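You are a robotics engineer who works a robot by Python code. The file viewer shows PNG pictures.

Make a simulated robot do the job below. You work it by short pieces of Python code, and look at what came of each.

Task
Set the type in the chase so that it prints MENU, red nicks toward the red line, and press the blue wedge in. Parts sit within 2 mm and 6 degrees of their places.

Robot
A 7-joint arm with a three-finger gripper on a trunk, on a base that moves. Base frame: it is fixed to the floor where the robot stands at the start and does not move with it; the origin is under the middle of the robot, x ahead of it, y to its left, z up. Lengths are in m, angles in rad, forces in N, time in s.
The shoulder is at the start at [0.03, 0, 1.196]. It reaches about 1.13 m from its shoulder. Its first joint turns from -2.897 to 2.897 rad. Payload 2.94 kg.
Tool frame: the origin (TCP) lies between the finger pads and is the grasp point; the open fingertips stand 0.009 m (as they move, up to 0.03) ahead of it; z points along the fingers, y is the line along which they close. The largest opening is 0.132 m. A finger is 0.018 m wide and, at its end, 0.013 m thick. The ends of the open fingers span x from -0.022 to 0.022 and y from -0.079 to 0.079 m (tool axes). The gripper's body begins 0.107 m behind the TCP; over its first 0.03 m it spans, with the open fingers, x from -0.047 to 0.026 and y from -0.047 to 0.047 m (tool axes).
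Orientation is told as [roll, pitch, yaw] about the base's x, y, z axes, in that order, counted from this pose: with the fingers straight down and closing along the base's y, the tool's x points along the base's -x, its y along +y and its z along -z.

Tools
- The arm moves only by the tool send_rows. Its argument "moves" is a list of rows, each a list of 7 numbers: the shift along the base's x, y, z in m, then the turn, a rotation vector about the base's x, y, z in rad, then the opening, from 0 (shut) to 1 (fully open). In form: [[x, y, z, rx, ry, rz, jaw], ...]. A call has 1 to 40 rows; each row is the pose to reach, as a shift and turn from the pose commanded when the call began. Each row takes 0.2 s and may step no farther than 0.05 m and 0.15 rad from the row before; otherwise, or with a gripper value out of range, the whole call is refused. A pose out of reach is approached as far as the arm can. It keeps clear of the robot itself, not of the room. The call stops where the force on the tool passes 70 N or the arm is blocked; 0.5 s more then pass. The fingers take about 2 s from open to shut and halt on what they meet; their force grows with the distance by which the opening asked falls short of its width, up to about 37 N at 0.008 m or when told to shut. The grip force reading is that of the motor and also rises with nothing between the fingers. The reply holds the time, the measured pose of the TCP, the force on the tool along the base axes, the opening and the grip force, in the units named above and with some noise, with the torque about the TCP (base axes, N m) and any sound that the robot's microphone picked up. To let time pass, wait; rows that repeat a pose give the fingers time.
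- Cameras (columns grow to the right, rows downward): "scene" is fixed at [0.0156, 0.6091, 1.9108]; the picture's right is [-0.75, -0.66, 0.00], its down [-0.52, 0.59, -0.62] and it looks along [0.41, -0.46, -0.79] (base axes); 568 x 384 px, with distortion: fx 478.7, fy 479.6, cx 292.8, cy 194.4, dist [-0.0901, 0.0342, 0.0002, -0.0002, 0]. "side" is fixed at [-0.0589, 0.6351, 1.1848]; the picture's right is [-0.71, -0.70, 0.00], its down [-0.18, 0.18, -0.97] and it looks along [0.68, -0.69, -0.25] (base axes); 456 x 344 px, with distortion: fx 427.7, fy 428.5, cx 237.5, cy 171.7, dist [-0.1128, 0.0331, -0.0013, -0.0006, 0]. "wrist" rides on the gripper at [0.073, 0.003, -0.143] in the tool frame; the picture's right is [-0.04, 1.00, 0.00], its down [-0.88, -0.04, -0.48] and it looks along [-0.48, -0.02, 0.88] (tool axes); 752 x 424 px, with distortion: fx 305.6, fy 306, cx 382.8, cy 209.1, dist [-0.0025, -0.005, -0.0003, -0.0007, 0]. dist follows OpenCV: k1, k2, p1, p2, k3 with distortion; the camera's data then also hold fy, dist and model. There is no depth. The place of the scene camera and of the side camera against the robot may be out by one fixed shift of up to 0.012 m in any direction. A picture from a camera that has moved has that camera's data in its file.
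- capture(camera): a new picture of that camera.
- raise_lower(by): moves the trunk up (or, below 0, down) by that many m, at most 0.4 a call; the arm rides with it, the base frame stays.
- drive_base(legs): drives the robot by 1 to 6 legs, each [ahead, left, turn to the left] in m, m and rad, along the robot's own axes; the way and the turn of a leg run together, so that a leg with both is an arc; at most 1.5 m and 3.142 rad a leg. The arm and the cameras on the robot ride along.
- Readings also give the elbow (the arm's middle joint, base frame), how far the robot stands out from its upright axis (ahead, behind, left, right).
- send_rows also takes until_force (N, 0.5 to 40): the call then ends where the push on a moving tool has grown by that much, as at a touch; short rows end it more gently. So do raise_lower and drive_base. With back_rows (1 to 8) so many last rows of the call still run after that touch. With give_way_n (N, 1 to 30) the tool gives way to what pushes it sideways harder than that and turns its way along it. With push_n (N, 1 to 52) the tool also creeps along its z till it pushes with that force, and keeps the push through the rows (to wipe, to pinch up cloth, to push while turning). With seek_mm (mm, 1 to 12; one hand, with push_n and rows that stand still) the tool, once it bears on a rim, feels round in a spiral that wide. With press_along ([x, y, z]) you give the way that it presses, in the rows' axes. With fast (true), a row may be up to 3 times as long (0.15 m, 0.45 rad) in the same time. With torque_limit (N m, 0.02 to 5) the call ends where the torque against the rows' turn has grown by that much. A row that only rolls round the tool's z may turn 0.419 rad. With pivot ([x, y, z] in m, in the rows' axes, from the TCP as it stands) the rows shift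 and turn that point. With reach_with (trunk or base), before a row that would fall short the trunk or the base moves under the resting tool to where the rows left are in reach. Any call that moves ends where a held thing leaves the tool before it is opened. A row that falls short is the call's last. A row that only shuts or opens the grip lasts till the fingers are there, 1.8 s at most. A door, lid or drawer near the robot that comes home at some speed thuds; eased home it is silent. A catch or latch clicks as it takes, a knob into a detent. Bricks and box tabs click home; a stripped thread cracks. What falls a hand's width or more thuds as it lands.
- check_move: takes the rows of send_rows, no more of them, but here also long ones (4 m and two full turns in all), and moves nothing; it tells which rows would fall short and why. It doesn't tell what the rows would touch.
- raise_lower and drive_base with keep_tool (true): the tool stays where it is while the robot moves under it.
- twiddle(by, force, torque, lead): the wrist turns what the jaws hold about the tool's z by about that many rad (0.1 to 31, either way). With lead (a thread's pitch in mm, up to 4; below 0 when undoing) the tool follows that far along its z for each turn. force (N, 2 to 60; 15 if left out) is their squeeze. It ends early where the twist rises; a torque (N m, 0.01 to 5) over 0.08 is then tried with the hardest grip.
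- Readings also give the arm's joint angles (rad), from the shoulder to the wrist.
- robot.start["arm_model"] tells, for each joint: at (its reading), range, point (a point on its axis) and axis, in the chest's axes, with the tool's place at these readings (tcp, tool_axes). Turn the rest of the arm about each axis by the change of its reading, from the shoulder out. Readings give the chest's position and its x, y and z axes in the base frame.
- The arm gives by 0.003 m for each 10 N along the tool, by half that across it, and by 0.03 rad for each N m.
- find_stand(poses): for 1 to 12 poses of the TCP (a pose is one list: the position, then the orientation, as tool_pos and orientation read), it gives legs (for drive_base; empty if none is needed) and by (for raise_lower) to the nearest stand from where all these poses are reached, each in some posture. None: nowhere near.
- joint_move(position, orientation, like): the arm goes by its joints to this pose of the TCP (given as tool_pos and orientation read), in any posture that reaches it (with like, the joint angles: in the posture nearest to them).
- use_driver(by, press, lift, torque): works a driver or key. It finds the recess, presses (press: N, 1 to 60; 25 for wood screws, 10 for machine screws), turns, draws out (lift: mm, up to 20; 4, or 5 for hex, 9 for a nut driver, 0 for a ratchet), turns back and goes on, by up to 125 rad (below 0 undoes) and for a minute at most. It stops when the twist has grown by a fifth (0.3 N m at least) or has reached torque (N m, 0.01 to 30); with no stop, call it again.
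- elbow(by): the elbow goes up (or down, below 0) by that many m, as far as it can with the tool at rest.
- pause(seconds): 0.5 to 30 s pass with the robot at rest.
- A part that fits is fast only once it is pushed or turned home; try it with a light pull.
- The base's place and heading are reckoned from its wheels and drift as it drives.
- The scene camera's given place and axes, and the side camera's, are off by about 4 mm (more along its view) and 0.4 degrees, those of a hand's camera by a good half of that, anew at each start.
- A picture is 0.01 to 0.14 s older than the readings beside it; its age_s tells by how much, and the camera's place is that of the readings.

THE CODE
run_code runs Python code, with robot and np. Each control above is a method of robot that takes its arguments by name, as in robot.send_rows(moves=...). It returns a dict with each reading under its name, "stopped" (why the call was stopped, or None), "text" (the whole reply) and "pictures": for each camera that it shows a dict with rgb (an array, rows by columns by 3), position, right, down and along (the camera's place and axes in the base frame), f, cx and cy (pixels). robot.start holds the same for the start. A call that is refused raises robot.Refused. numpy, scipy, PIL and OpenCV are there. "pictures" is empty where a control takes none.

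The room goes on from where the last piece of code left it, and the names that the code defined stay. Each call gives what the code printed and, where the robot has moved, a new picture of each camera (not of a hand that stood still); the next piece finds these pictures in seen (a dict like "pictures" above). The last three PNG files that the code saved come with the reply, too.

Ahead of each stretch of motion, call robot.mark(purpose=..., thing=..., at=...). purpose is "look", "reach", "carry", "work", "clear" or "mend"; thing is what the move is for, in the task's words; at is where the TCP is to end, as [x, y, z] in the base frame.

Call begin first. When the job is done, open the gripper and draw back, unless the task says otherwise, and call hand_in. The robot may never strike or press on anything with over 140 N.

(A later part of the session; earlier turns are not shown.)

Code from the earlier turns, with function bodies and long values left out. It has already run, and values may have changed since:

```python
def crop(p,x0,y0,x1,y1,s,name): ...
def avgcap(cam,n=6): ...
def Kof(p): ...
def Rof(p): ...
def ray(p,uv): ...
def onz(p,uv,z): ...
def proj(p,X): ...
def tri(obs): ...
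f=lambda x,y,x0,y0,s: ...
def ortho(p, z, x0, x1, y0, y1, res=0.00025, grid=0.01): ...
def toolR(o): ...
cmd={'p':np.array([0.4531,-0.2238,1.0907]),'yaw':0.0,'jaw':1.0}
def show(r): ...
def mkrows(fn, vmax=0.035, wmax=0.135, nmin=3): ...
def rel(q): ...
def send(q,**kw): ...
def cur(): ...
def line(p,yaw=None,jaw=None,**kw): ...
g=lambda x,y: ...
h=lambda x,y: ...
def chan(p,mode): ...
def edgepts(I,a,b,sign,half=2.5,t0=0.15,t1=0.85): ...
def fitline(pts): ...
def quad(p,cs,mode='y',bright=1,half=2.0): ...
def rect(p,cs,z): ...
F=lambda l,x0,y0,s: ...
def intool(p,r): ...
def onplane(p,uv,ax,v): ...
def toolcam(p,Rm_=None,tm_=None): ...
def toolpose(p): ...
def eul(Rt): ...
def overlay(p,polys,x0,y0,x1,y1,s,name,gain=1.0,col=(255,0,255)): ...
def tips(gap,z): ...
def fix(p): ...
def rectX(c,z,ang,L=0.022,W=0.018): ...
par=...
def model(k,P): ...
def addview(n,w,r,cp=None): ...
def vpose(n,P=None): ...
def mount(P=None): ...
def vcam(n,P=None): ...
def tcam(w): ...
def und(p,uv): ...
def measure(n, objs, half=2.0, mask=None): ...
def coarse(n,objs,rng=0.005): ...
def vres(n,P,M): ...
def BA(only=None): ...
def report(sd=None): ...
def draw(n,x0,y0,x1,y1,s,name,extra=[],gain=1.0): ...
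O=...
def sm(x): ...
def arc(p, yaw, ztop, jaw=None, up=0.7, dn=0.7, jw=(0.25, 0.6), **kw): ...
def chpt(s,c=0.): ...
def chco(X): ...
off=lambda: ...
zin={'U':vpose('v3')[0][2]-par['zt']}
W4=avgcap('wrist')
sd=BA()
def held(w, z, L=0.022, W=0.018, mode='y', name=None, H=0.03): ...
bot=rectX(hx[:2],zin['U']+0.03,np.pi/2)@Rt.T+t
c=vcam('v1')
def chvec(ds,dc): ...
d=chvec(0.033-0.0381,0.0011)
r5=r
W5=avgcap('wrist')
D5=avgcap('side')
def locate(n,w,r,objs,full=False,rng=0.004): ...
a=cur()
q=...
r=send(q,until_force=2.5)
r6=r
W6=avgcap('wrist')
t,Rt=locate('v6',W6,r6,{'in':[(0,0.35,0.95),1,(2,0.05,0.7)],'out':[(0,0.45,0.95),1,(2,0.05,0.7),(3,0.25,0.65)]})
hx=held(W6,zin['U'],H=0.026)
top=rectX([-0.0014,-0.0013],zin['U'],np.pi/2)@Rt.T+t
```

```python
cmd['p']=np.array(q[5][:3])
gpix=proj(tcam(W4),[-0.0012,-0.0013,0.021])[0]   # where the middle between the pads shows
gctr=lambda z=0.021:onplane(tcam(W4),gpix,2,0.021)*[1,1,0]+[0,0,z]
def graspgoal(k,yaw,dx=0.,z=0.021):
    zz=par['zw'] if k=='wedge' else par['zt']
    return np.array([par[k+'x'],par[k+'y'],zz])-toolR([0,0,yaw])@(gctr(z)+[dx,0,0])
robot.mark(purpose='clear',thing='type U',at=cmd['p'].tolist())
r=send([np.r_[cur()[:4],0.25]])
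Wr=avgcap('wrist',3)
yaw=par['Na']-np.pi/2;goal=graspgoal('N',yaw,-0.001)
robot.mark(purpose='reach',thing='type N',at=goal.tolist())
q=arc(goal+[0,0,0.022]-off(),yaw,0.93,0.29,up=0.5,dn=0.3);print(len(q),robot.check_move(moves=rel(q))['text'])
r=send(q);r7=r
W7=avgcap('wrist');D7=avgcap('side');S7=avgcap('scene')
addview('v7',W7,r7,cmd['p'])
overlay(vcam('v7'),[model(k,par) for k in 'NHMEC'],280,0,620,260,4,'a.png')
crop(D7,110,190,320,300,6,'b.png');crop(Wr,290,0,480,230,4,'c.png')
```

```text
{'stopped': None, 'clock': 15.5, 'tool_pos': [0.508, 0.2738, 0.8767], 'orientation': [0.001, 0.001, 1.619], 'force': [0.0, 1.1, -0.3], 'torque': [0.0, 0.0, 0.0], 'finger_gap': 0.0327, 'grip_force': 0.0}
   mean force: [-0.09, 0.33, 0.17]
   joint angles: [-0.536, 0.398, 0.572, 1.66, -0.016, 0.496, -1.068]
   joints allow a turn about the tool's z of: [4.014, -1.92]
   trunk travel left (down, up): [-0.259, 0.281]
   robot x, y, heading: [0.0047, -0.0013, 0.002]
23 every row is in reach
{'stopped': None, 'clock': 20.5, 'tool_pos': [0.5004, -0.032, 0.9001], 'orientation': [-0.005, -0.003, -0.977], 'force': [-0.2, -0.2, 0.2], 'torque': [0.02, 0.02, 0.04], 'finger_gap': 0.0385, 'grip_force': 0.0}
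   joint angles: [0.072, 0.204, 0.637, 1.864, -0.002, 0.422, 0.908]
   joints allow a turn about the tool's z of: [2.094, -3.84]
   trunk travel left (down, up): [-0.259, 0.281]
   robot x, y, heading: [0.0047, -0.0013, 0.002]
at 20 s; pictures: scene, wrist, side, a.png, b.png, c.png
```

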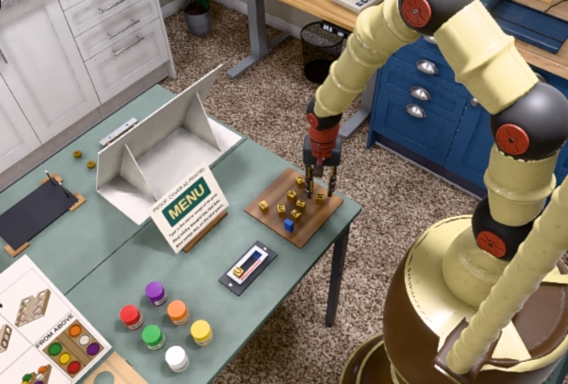

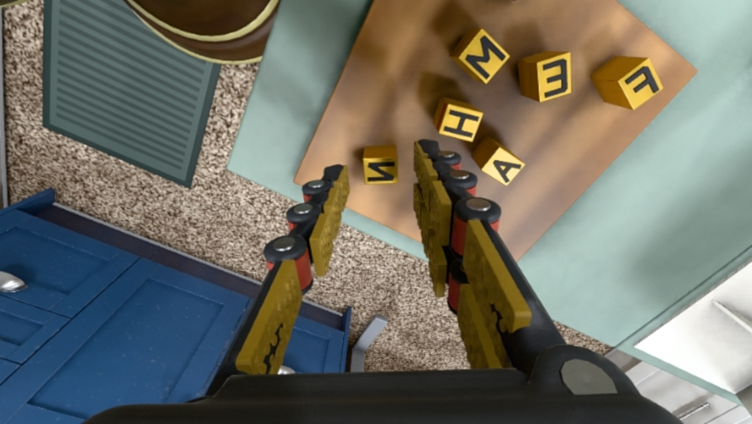

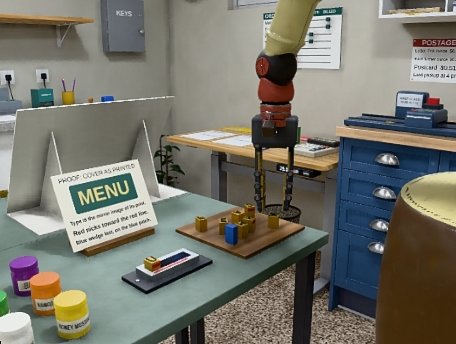

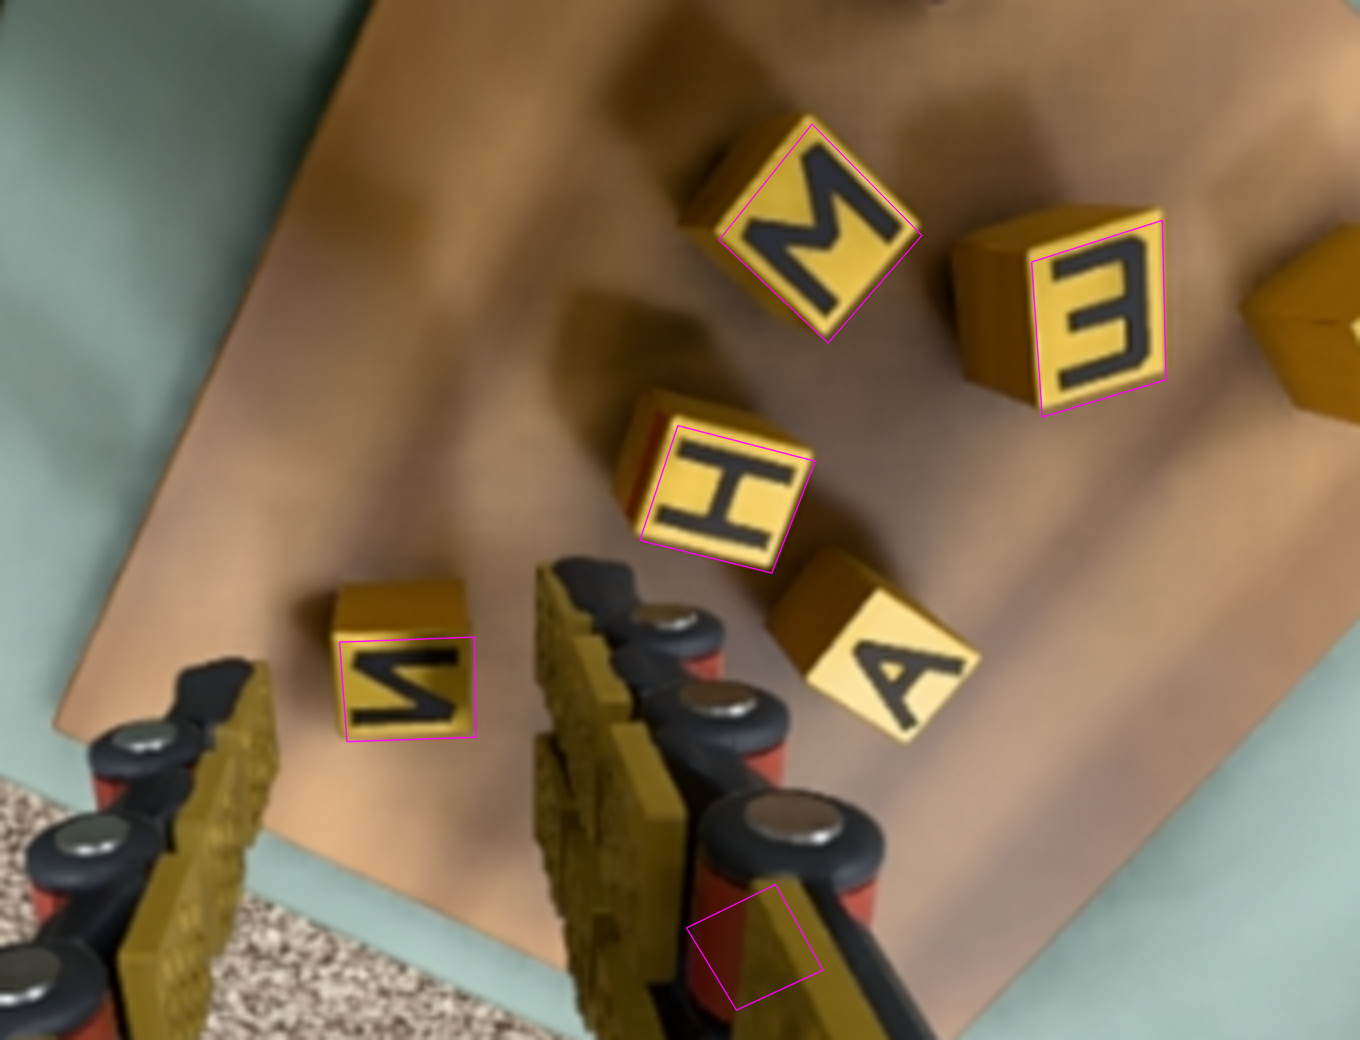

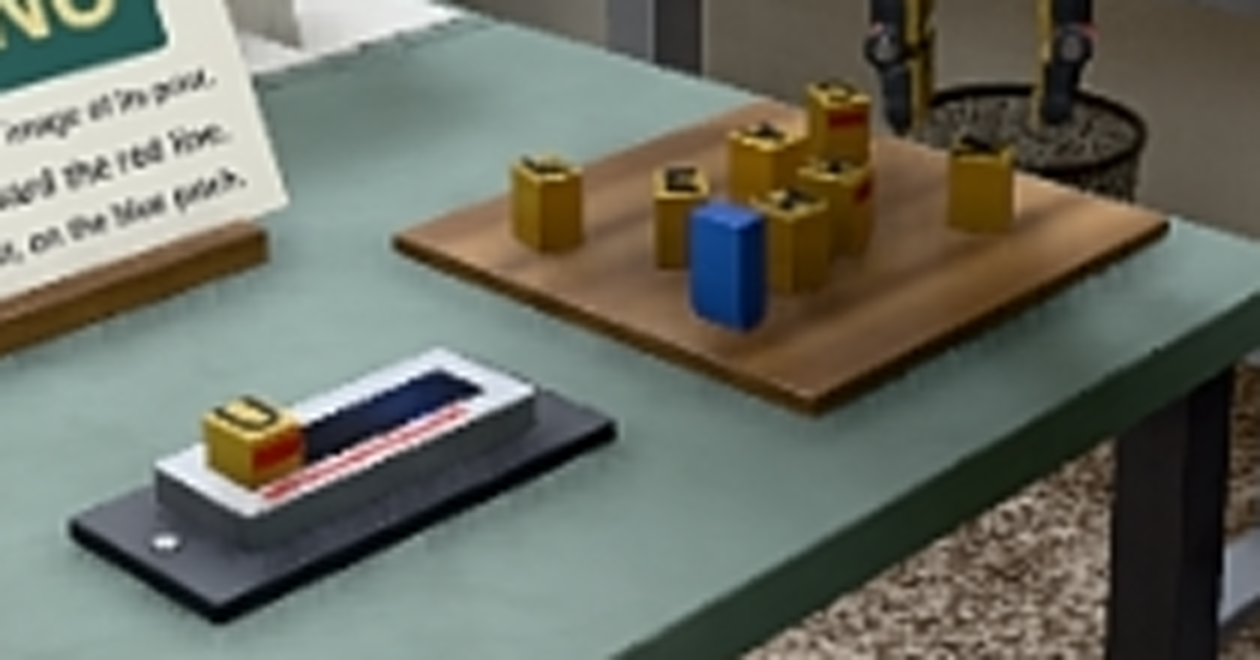

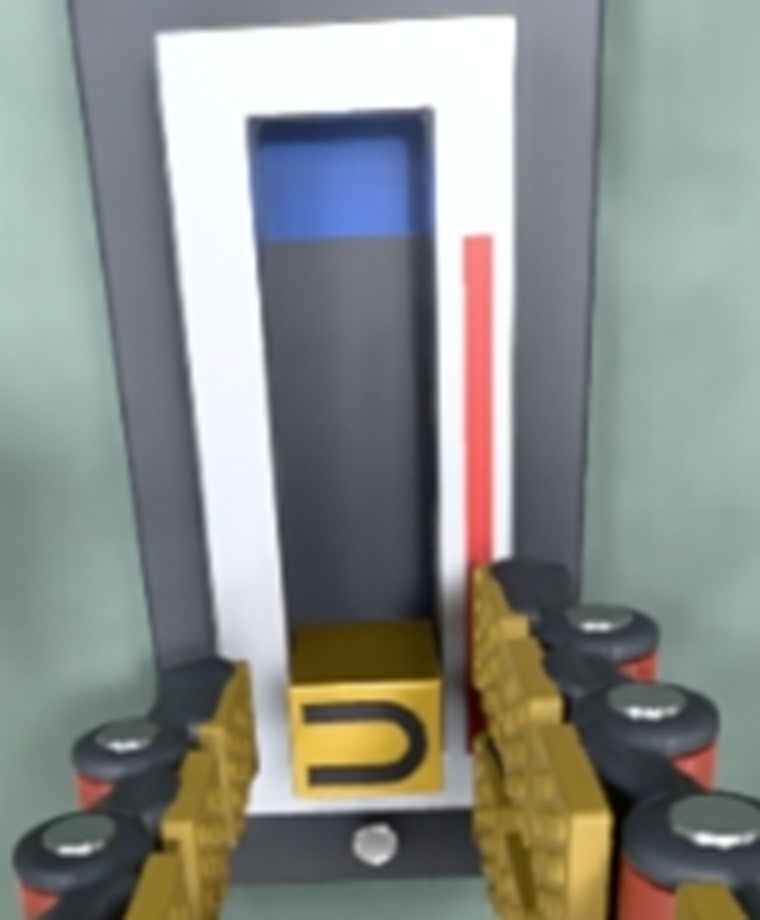

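```python
t,Rt=locate('v7',W7,r7,dict.fromkeys('NHME'),full=True);report();print(gctr())
yaw=par['Na']-np.pi/2
goal=np.array([par['Nx'],par['Ny'],par['zt']])-Rt@(gctr()+[-0.001,0,0]);print(goal-t)
assert np.abs((goal-t)[:2]).max()<0.004
robot.mark(purpose='reach',thing='type N',at=goal.tolist())
q=line(cmd['p']+goal-t,cmd['yaw']+yaw-eul(Rt)[2],0.25,vmax=0.012)
q=np.vstack([q,np.r_[q[-1,:4],0.14]])
r=send(q);r8=r
W8=avgcap('wrist');D8=avgcap('side')
t,Rt=locate('v8',W8,r8,dict.fromkeys('HME'))
zin['N']=t[2]-par['zt'];print(zin)
hx=held(W8,zin['N'],name='a.png',H=0.026)
```

```text
rms 0.88 58
rms 0.63 420
v7 [ 0.5006 -0.0322  0.8992] [-0.0035 -0.0019 -0.9766] chase co [-0.2731 -0.021 ] cmd err [-0.0015  0.0007  0.0003]
{'zt': 0.8557, 'L': 0.0215, 'W': 0.0174, 'bt': 0.3328, 'bc': 0.4936, 'zc': 0.841, 'Li': 0.0893, 'Wi': 0.0243, 'Lo': 0.1073, 'Wo': 0.0438, 'zw': 0.8681, 'Lw': 0.0212, 'Ww': 0.0139, 'mx': 0.0711, 'my': 0.0042, 'mz': -0.143, 'ma': -0.0017, 'mb': 0.0016, 'mc': 0.0022, 'ox': -0.0014, 'oy': 0.0007, 'oz': -0.0001, 'Nx': 0.5008, 'Ny': -0.0343, 'Na': 0.6062, 'Hx': 0.5255, 'Hy': 0.0169, 'Ha': 0.3147, 'Mx': 0.514, 'My': 0.0518, 'Ma': -0.1018, 'Ex': 0.5546, 'Ey': 0.0644, 'Ea': -0.713, 'Ux': 0.6165, 'Uy': 0.0099, 'Ua': 1.9131, 'Cx': 0.5809, 'Cy': -0.0439, 'Ca': 2.6785, 'wedgex': 0.5045, 'wedgey': 0.0898, 'wedgea': 0.1086, 'chx': 0.5087, 'chy': 0.2416, 'cha': 1.618}
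v0 [ 0.4524 -0.2227  1.0905] [ 0.0025  0.002  -0.0002] read [-0.0006  0.0006  0.0005] cmd [-0.0007  0.0011 -0.0002] 13
v1 [ 0.5741 -0.0245  0.9753] [0.002  0.0038 0.4702] read [-0.0004  0.      0.0003] cmd [-0.0009  0.0005  0.0003] 36
v2 [0.613  0.0097 0.8978] [0.0012 0.0024 0.3423] read [ 0.0001 -0.0003 -0.    ] cmd [-0.0018  0.0007 -0.0012] 22
v3 [0.6148 0.0086 0.8768] [0.0021 0.0055 0.3344] read [ 0.0005 -0.0001 -0.0001] cmd [-0.0018 -0.0008 -0.0002] 17
v4 [0.505 0.278 0.899] [-0.0003  0.0001  1.6192] read [ 0.0006  0.0008 -0.0004] cmd [-0.002   0.002  -0.0003] 6
v5 [0.5068 0.272  0.8784] [0.0002 0.0007 1.6182] read [ 0.0003 -0.0006  0.0001] cmd [-0.0014  0.0011  0.    ] 6
v6 [0.5065 0.2755 0.8766] [0.0005 0.0019 1.6182] read [-0.0003 -0.0004 -0.0004] cmd None 7
v7 [ 0.5006 -0.0322  0.8992] [-0.0035 -0.0019 -0.9766] read [ 0.0004 -0.0002  0.    ] cmd [-0.0015  0.0007  0.0003] 15
[-0.0013 -0.0007  0.021 ]
[-0.0005  0.0003 -0.0225]
{'stopped': None, 'clock': 22.3, 'tool_pos': [0.5004, -0.0332, 0.878], 'orientation': [0.0, 0.0, -0.971], 'force': [0.0, 0.5, 0.0], 'torque': [0.04, -0.01, 0.0], 'finger_gap': 0.0221, 'grip_force': 11.4}
   joint angles: [0.075, 0.243, 0.66, 1.845, 0.007, 0.379, 0.888]
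   joints allow a turn about the tool's z of: [2.094, -3.84]
   trunk travel left (down, up): [-0.259, 0.281]
   robot x, y, heading: [0.0047, -0.0013, 0.002]
rms 0.74 52
rms 0.74 52
v8 [ 0.5003 -0.0329  0.877 ] [ 0.0016  0.0014 -0.9702] chase co [-0.2737 -0.0213] cmd err [-0.0014 -0.0002  0.0005]
{'U': np.float64(0.021136141465933345), 'N': np.float64(0.021273909794615076)}
held edges {0: (np.float64(-0.010249188950557965), np.float64(-0.016868884189362762)), 2: (np.float64(0.007669255600782007), np.float64(0.02099900346447721))} x -0.0012899666748879789
at 22 s; pictures: scene, wrist, side, a.png
```

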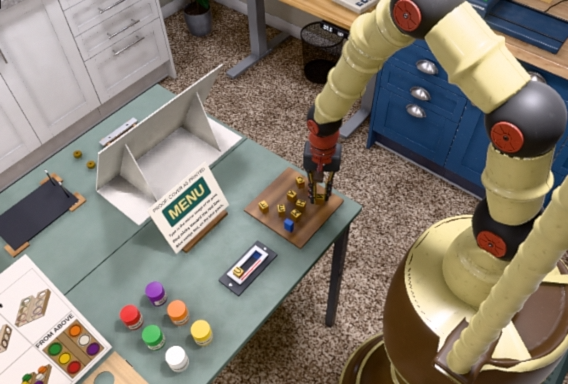

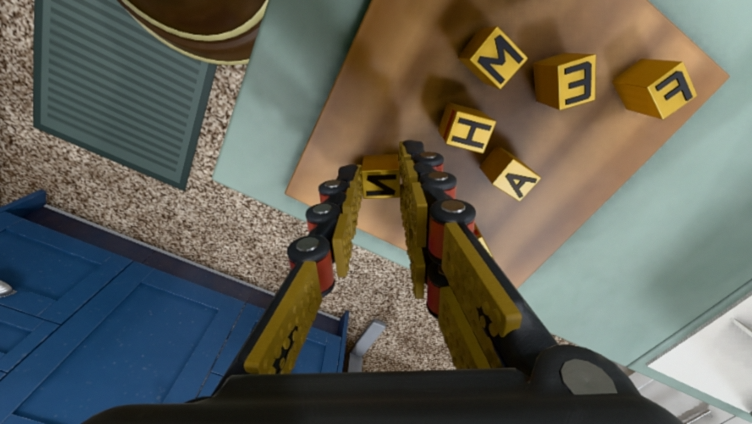

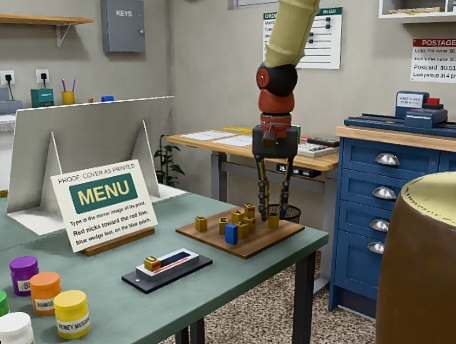

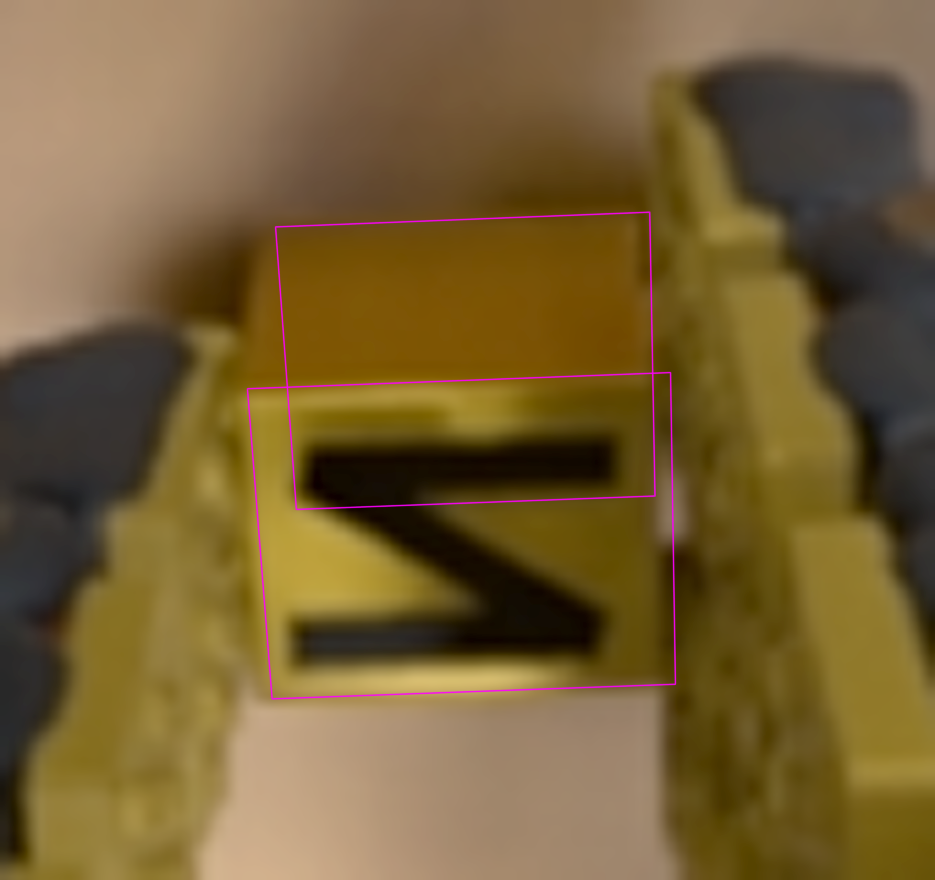

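```python
def placegoal(s,c,yaw,hx,z):
    return np.r_[chpt(s,c),z]-toolR([0,0,yaw])@np.array([hx,gctr()[1],0])
yaw=par['cha'];hN=hx[0]
robot.mark(purpose='carry',thing='type N',at=placegoal(0.0175,0,yaw,hN,0.877).tolist())
q=arc(placegoal(0.015,-0.0006,yaw,hN,0.907)-[-0.0018,0.0015,0],yaw,0.937,dn=0.2);print(len(q))
r=send(q);r9=r
W9=avgcap('wrist');D9=avgcap('side')
t,Rt=locate('v9',W9,r9,{'in':[(0,0.45,0.95),1,(2,0.05,0.6)],'out':[(0,0.55,0.95),1,(2,0.05,0.65)]})
hx=held(W9,zin['N'],name='c.png',H=0.026)
bot=rectX([hN,gctr()[1]],zin['N']+0.026,np.pi/2)@Rt.T+t
print(chco(bot),chco(bot).mean(0),bot[:,2])
draw('v9',290,0,480,230,5,'a.png',[bot])
crop(D9,110,210,220,300,10,'b.png')
```

```text
23
{'stopped': None, 'clock': 27.4, 'tool_pos': [0.5062, 0.2533, 0.9087], 'orientation': [-0.001, -0.007, 1.617], 'force': [0.0, -0.4, -0.8], 'torque': [-0.01, 0.0, 0.01], 'finger_gap': 0.0221, 'grip_force': 14.3}
   joint angles: [-0.497, 0.309, 0.585, 1.702, 0.0, 0.527, -1.119]
   joints allow a turn about the tool's z of: [4.014, -1.745]
   trunk travel left (down, up): [-0.259, 0.281]
   robot x, y, heading: [0.0047, -0.0013, 0.002]
rms 0.99 40
rms 0.99 40
v9 [0.5055 0.2524 0.907 ] [ 0.0007 -0.0063  1.6173] chase co [ 0.011  -0.0027] cmd err [-0.003  -0.0013 -0.    ]
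held edges {0: (np.float64(-0.010665030179769969), np.float64(-0.07408710976855011)), 2: (np.float64(0.007421038006834545), np.float64(0.006514208118467192))} x -0.001621996086467712
[[ 0.0216 -0.013 ]
 [ 0.0216  0.009 ]
 [ 0.0036  0.009 ]
 [ 0.0036 -0.013 ]] [ 0.0126 -0.002 ] [0.8598 0.8598 0.8597 0.8597]
at 27 s; pictures: scene, wrist, side, c.png, a.png, b.png
```

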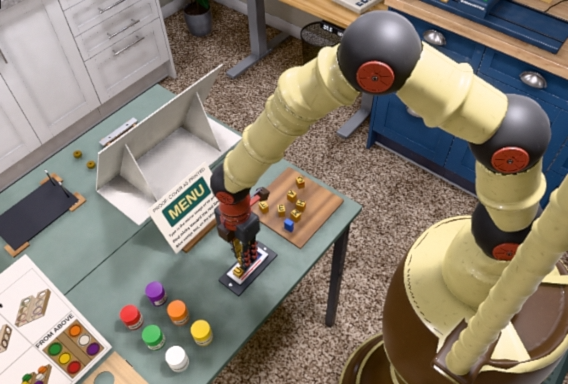

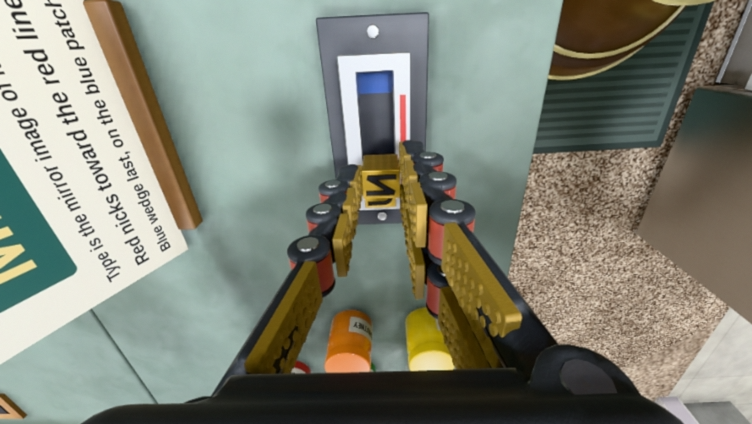

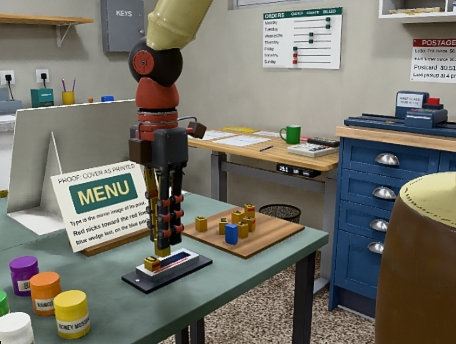

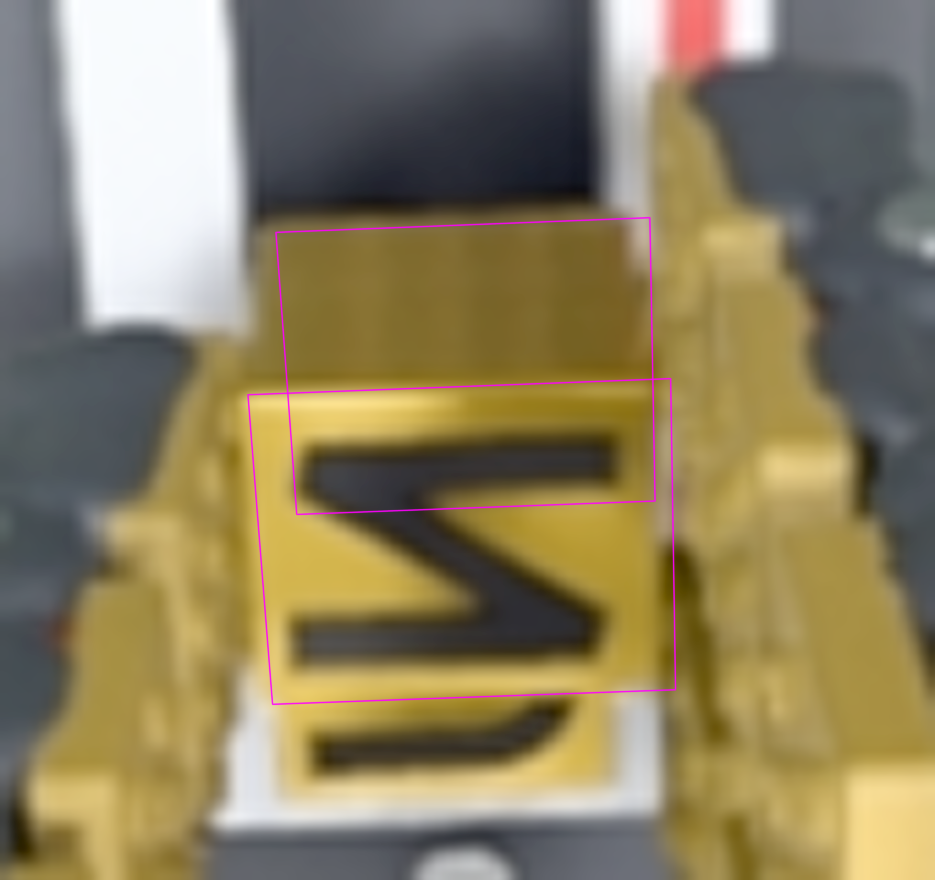

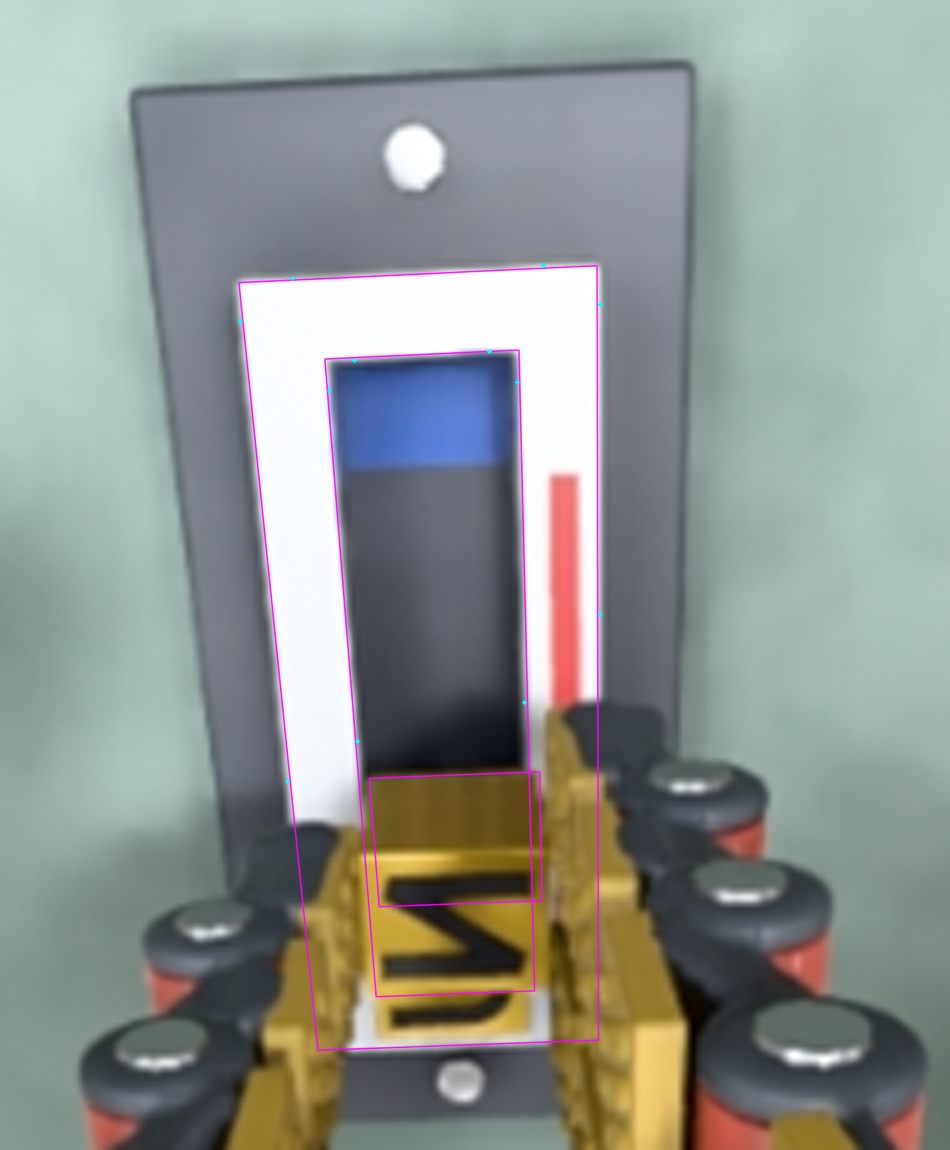

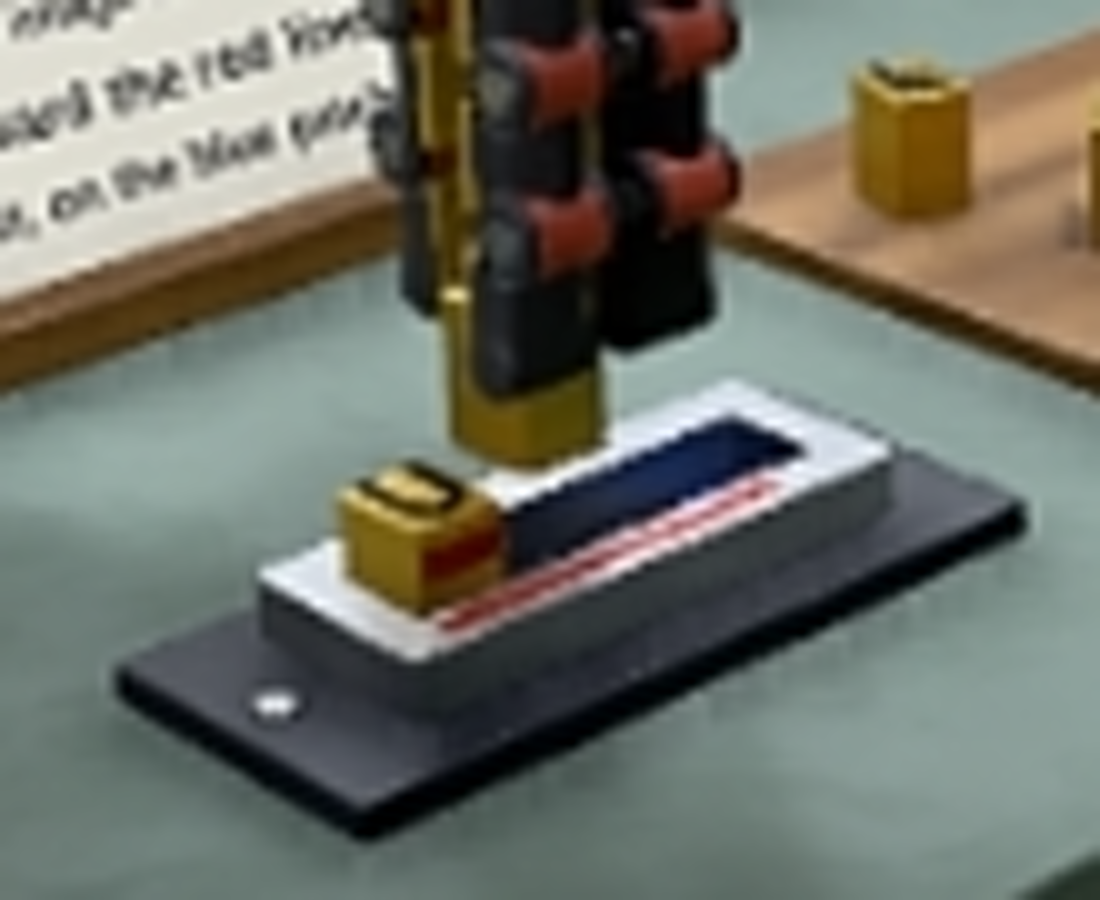

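```python
def check(n,r,hxx,z,objs,H=0.026,W=0.018):
    global Wl
    Wl=avgcap('wrist');D=avgcap('side')
    t,Rt=locate(n,Wl,r,objs)
    bot=rectX([hxx,gctr()[1]-0.0002],z+H,np.pi/2,0.022,W)@Rt.T+t
    top=rectX([hxx,gctr()[1]],z,np.pi/2,0.022,W)@Rt.T+t
    print('bottom centre',chco(bot).mean(0),'z',bot[:,2].mean(),'top',chco(top).mean(0),top[:,2].mean(),'yaw err',(eul(Rt)[2]-par['cha']+np.pi/2)%np.pi-np.pi/2)
    draw(n,290,20,480,250,5,'a.png',[top])
    crop(D,110,210,220,300,9,'b.png')
    return chco(bot).mean(0),top[:,2].mean()
r=send(line(cmd['p']+chvec(0.0022,0.0008)+[0,0,-0.0165],vmax=0.008))
sc,zt=check('v10',r,-0.0014,zin['N'],{'in':[(0,0.48,0.95),1,(2,0.05,0.55)],'out':[(0,0.58,0.95),1,(2,0.05,0.6),(3,0.3,0.7)]})
```

```text
{'stopped': None, 'clock': 28.6, 'tool_pos': [0.5073, 0.2571, 0.8912], 'orientation': [-0.005, 0.002, 1.616], 'force': [0.3, 0.5, -1.2], 'torque': [-0.02, 0.0, -0.01], 'finger_gap': 0.0221, 'grip_force': 14.7}
   joint angles: [-0.508, 0.34, 0.595, 1.682, -0.017, 0.504, -1.093]
   joints allow a turn about the tool's z of: [4.014, -1.745]
   trunk travel left (down, up): [-0.259, 0.281]
   robot x, y, heading: [0.0047, -0.0013, 0.002]
rms 0.86 42
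rms 0.86 42
v10 [0.5063 0.2565 0.891 ] [-0.0029  0.0032  1.6158] chase co [ 0.015  -0.0017] cmd err [-0.0029  0.0005  0.0005]
bottom centre [ 0.0163 -0.0006] z 0.8437252538941127 top [ 0.0163 -0.0009] 0.8697244242846528 yaw err -0.0021174365138250106
at 29 s; pictures: scene, wrist, side, a.png, b.png
```

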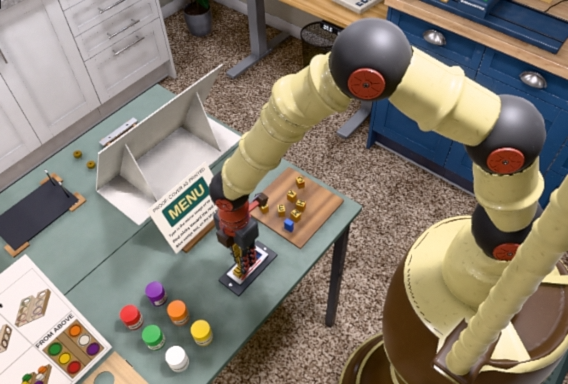

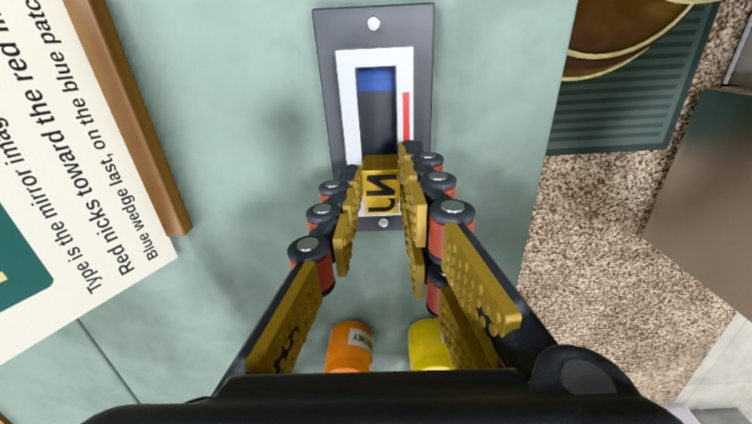

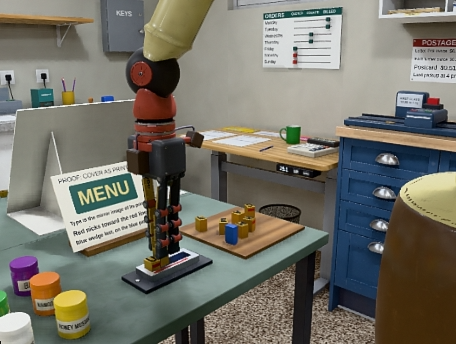

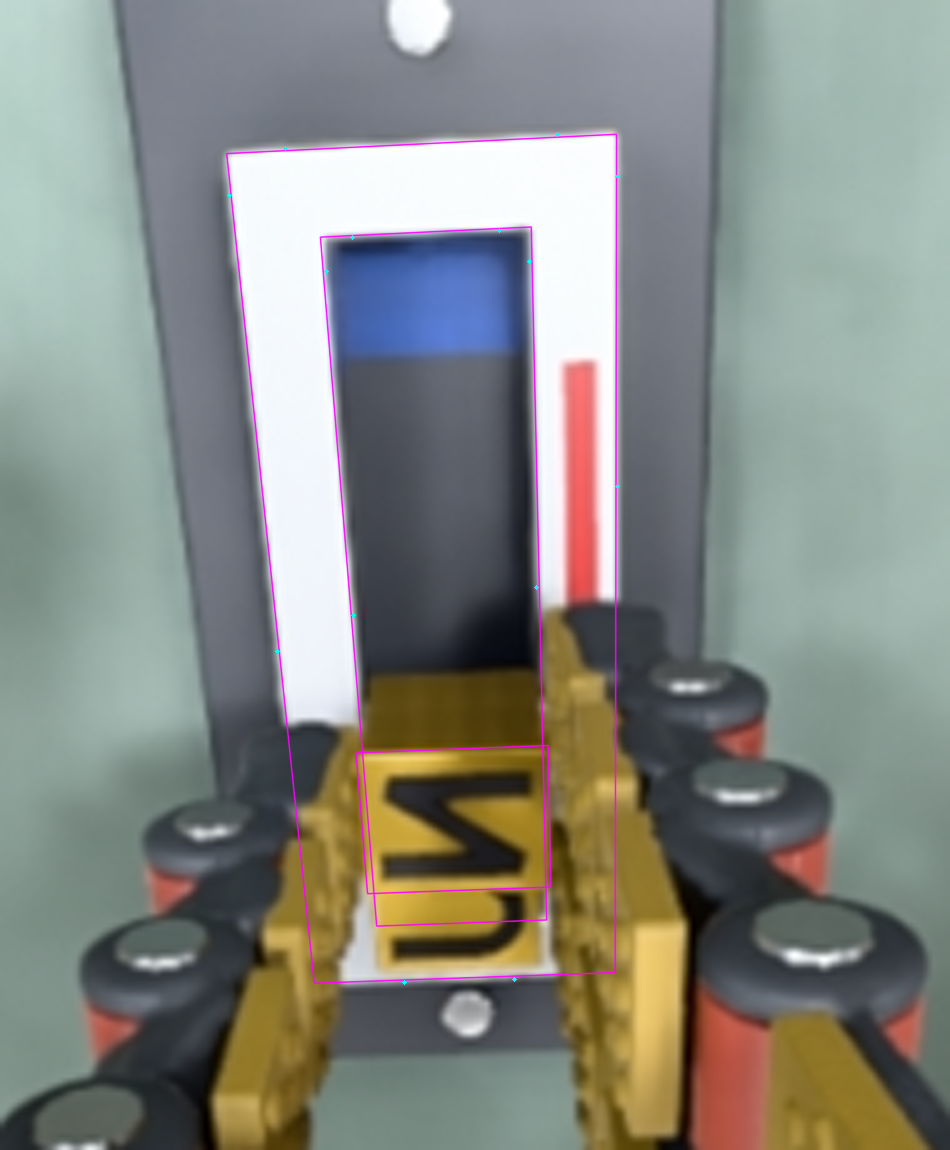

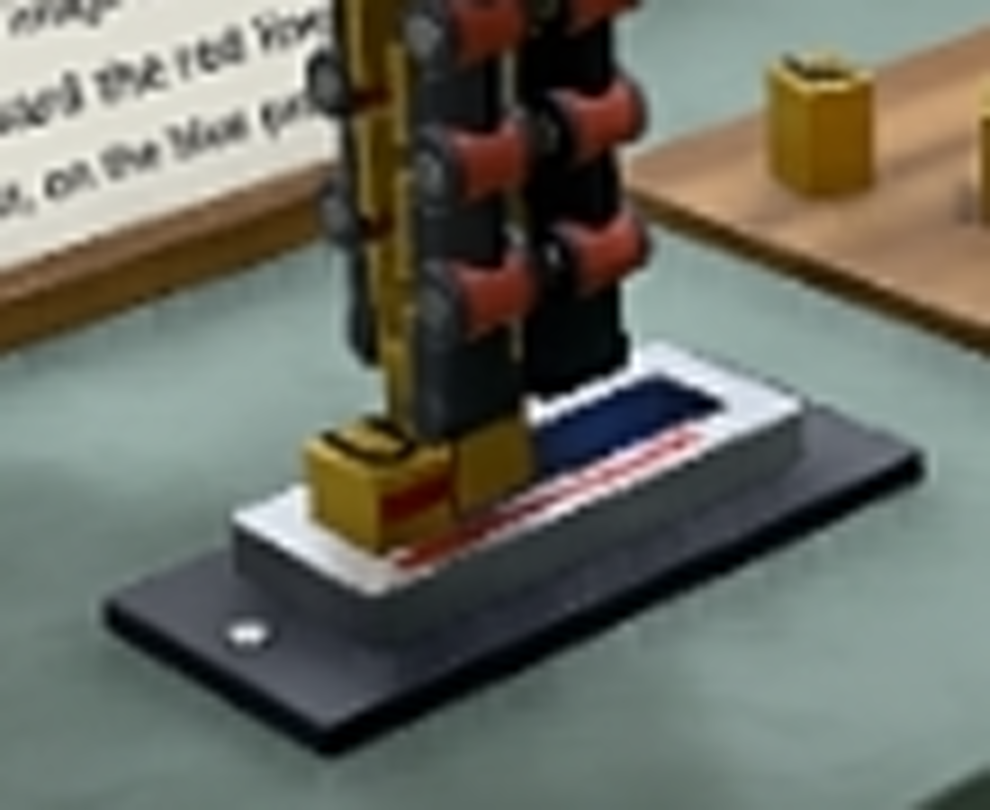

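```python
import re
def guarded(q,F):
    q=np.array(q);a=cur();r=send(q,until_force=F)
    if r['stopped']:
        m=re.search(r'row (\d+)',r['stopped'])
        if m:
            i=int(m.group(1));Q=np.vstack([a,q]);cmd['p']=Q[i-1,:3].copy();cmd['yaw']=Q[i-1,3];cmd['jaw']=Q[i-1,4]
    return r
a=cur()
q=[np.r_[a[:3]+chvec(s,0.0001)+[0,0,-z],a[3:]] for s,z in [(0,0.0015),(0,0.003),(0,0.0045),(0,0.006),(0,0.008),(0,0.010),(0.0002,0.012),(0.0007,0.0132),(0.0012,0.0137),(0.0016,0.0138)]]
r=guarded(q,4)
sc,zt=check('v11',r,-0.0014,zin['N'],{'in':[(0,0.5,0.95),1,(2,0.05,0.55)],'out':[(0,0.6,0.95),1,(2,0.05,0.55)]})
```

```text
{'stopped': "stopped in row 7: the force on the tool changed by as much as was asked; the commanded pose now lies on the row's line, as far along as the tool got", 'clock': 30.6, 'tool_pos': [0.5094, 0.2553, 0.8832], 'orientation': [-0.005, 0.002, 1.617], 'force': [0.5, 0.3, -0.9], 'torque': [0.0, -0.03, -0.03], 'finger_gap': 0.0221, 'grip_force': 14.7}
   joint angles: [-0.506, 0.356, 0.602, 1.674, -0.017, 0.492, -1.094]
   joints allow a turn about the tool's z of: [4.014, -1.745]
   trunk travel left (down, up): [-0.259, 0.281]
   robot x, y, heading: [0.0047, -0.0013, 0.002]
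   stopped in row 7: the force on the tool changed by as much as was asked; the commanded pose now lies on the row's line, as far along as the tool got
rms 0.83 37
rms 0.83 37
v11 [0.5073 0.256  0.882 ] [-0.0033  0.0024  1.6164] chase co [ 0.0145 -0.0007] cmd err [-0.002   0.0001  0.0015]
bottom centre [0.0158 0.0004] z 0.8347712888607144 top [0.0159 0.0001] 0.8607703990779703 yaw err -0.0015807825668980868
at 31 s; pictures: scene, wrist, side, a.png, b.png
```

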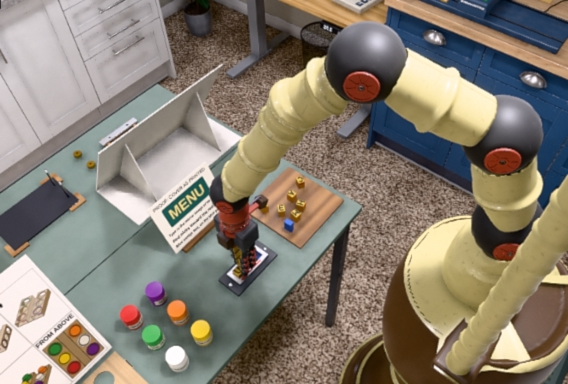

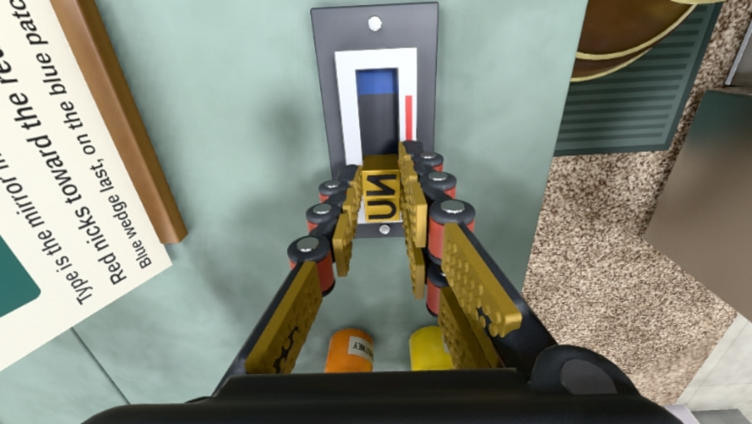

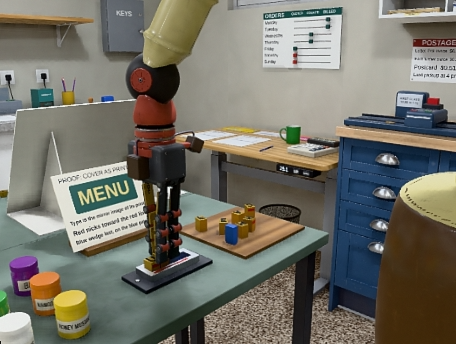

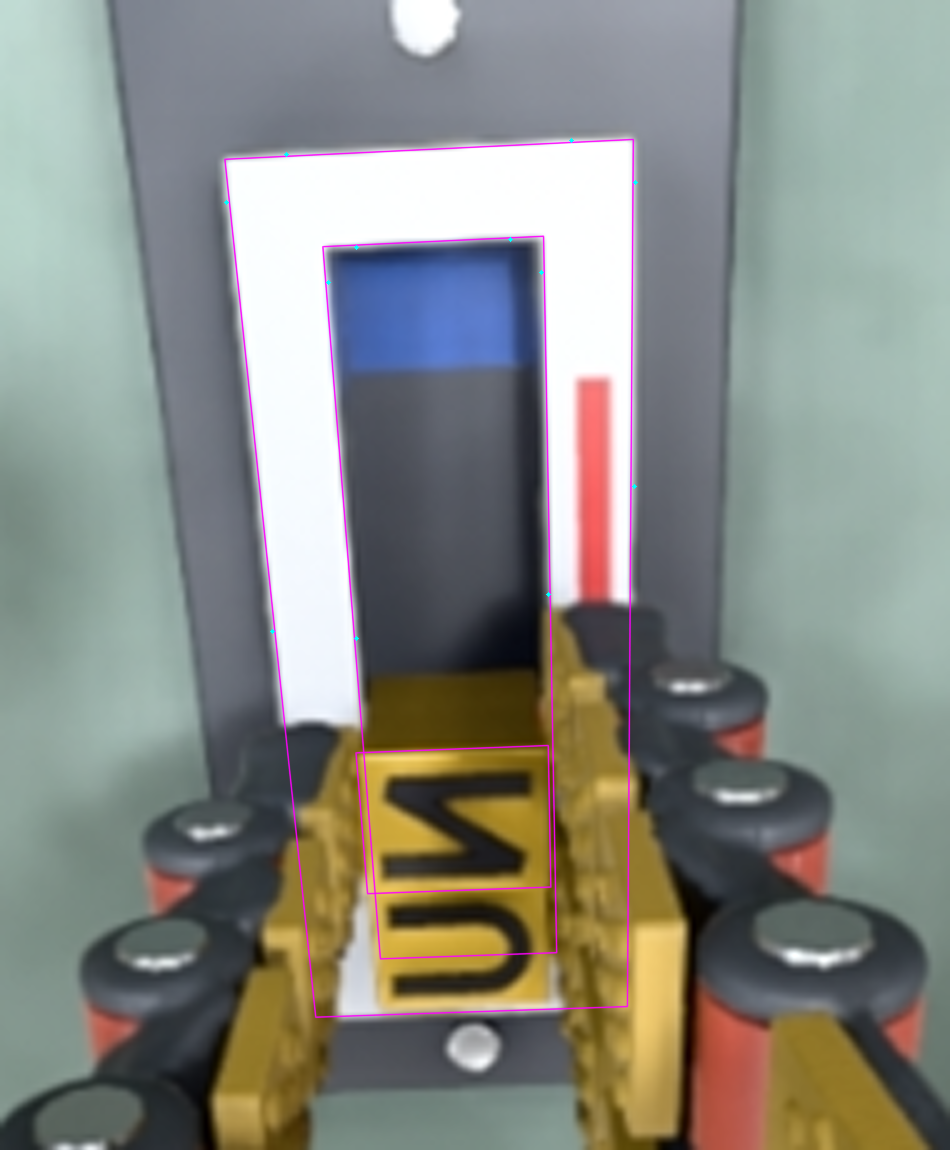

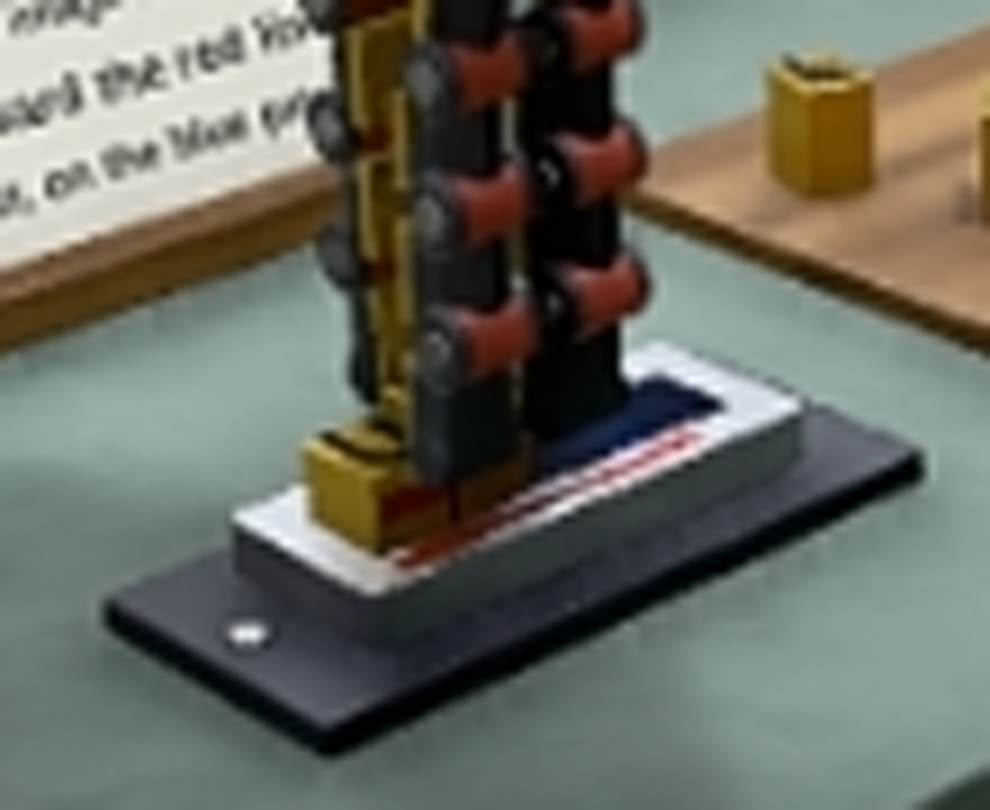

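```python
cmd['p']=cmd['p']+[0,0,0.001];cmd['ok']=False
a=cur()
q=[np.r_[a[:3]+chvec(s,c)+[0,0,-z],a[3:]] for s,c,z in [(0.0002,-0.0007,0),(0.0004,-0.0009,0.001),(0.0007,-0.0009,0.002),(0.001,-0.0009,0.003),(0.0013,-0.0009,0.0039),(0.0016,-0.0009,0.0044),(0.0019,-0.0009,0.0047)]]
r=guarded(q,5)
sc,zt=check('v12',r,-0.0014,zin['N'],{'in':[(0,0.5,0.95),1,(2,0.05,0.55)],'out':[(0,0.6,0.95),1,(2,0.05,0.55)]})
```

```text
{'stopped': None, 'clock': 32.1, 'tool_pos': [0.5082, 0.2571, 0.8781], 'orientation': [-0.005, 0.004, 1.617], 'force': [2.1, -1.3, 0.1], 'torque': [-0.05, -0.07, 0.03], 'finger_gap': 0.0221, 'grip_force': 14.5}
   joint angles: [-0.51, 0.361, 0.604, 1.672, -0.023, 0.485, -1.086]
   joints allow a turn about the tool's z of: [4.014, -1.745]
   trunk travel left (down, up): [-0.259, 0.281]
   robot x, y, heading: [0.0047, -0.0013, 0.002]
rms 0.82 37
rms 0.82 37
v12 [0.5067 0.2573 0.8782] [-0.0027  0.0041  1.6181] chase co [ 0.0158 -0.0013] cmd err [-0.0017 -0.0005  0.0014]
bottom centre [ 0.017  -0.0002] z 0.8309612714169694 top [ 0.0171 -0.0005] 0.8569604159286186 yaw err 0.00010941891508720047
at 32 s; pictures: scene, wrist, side, a.png, b.png
```

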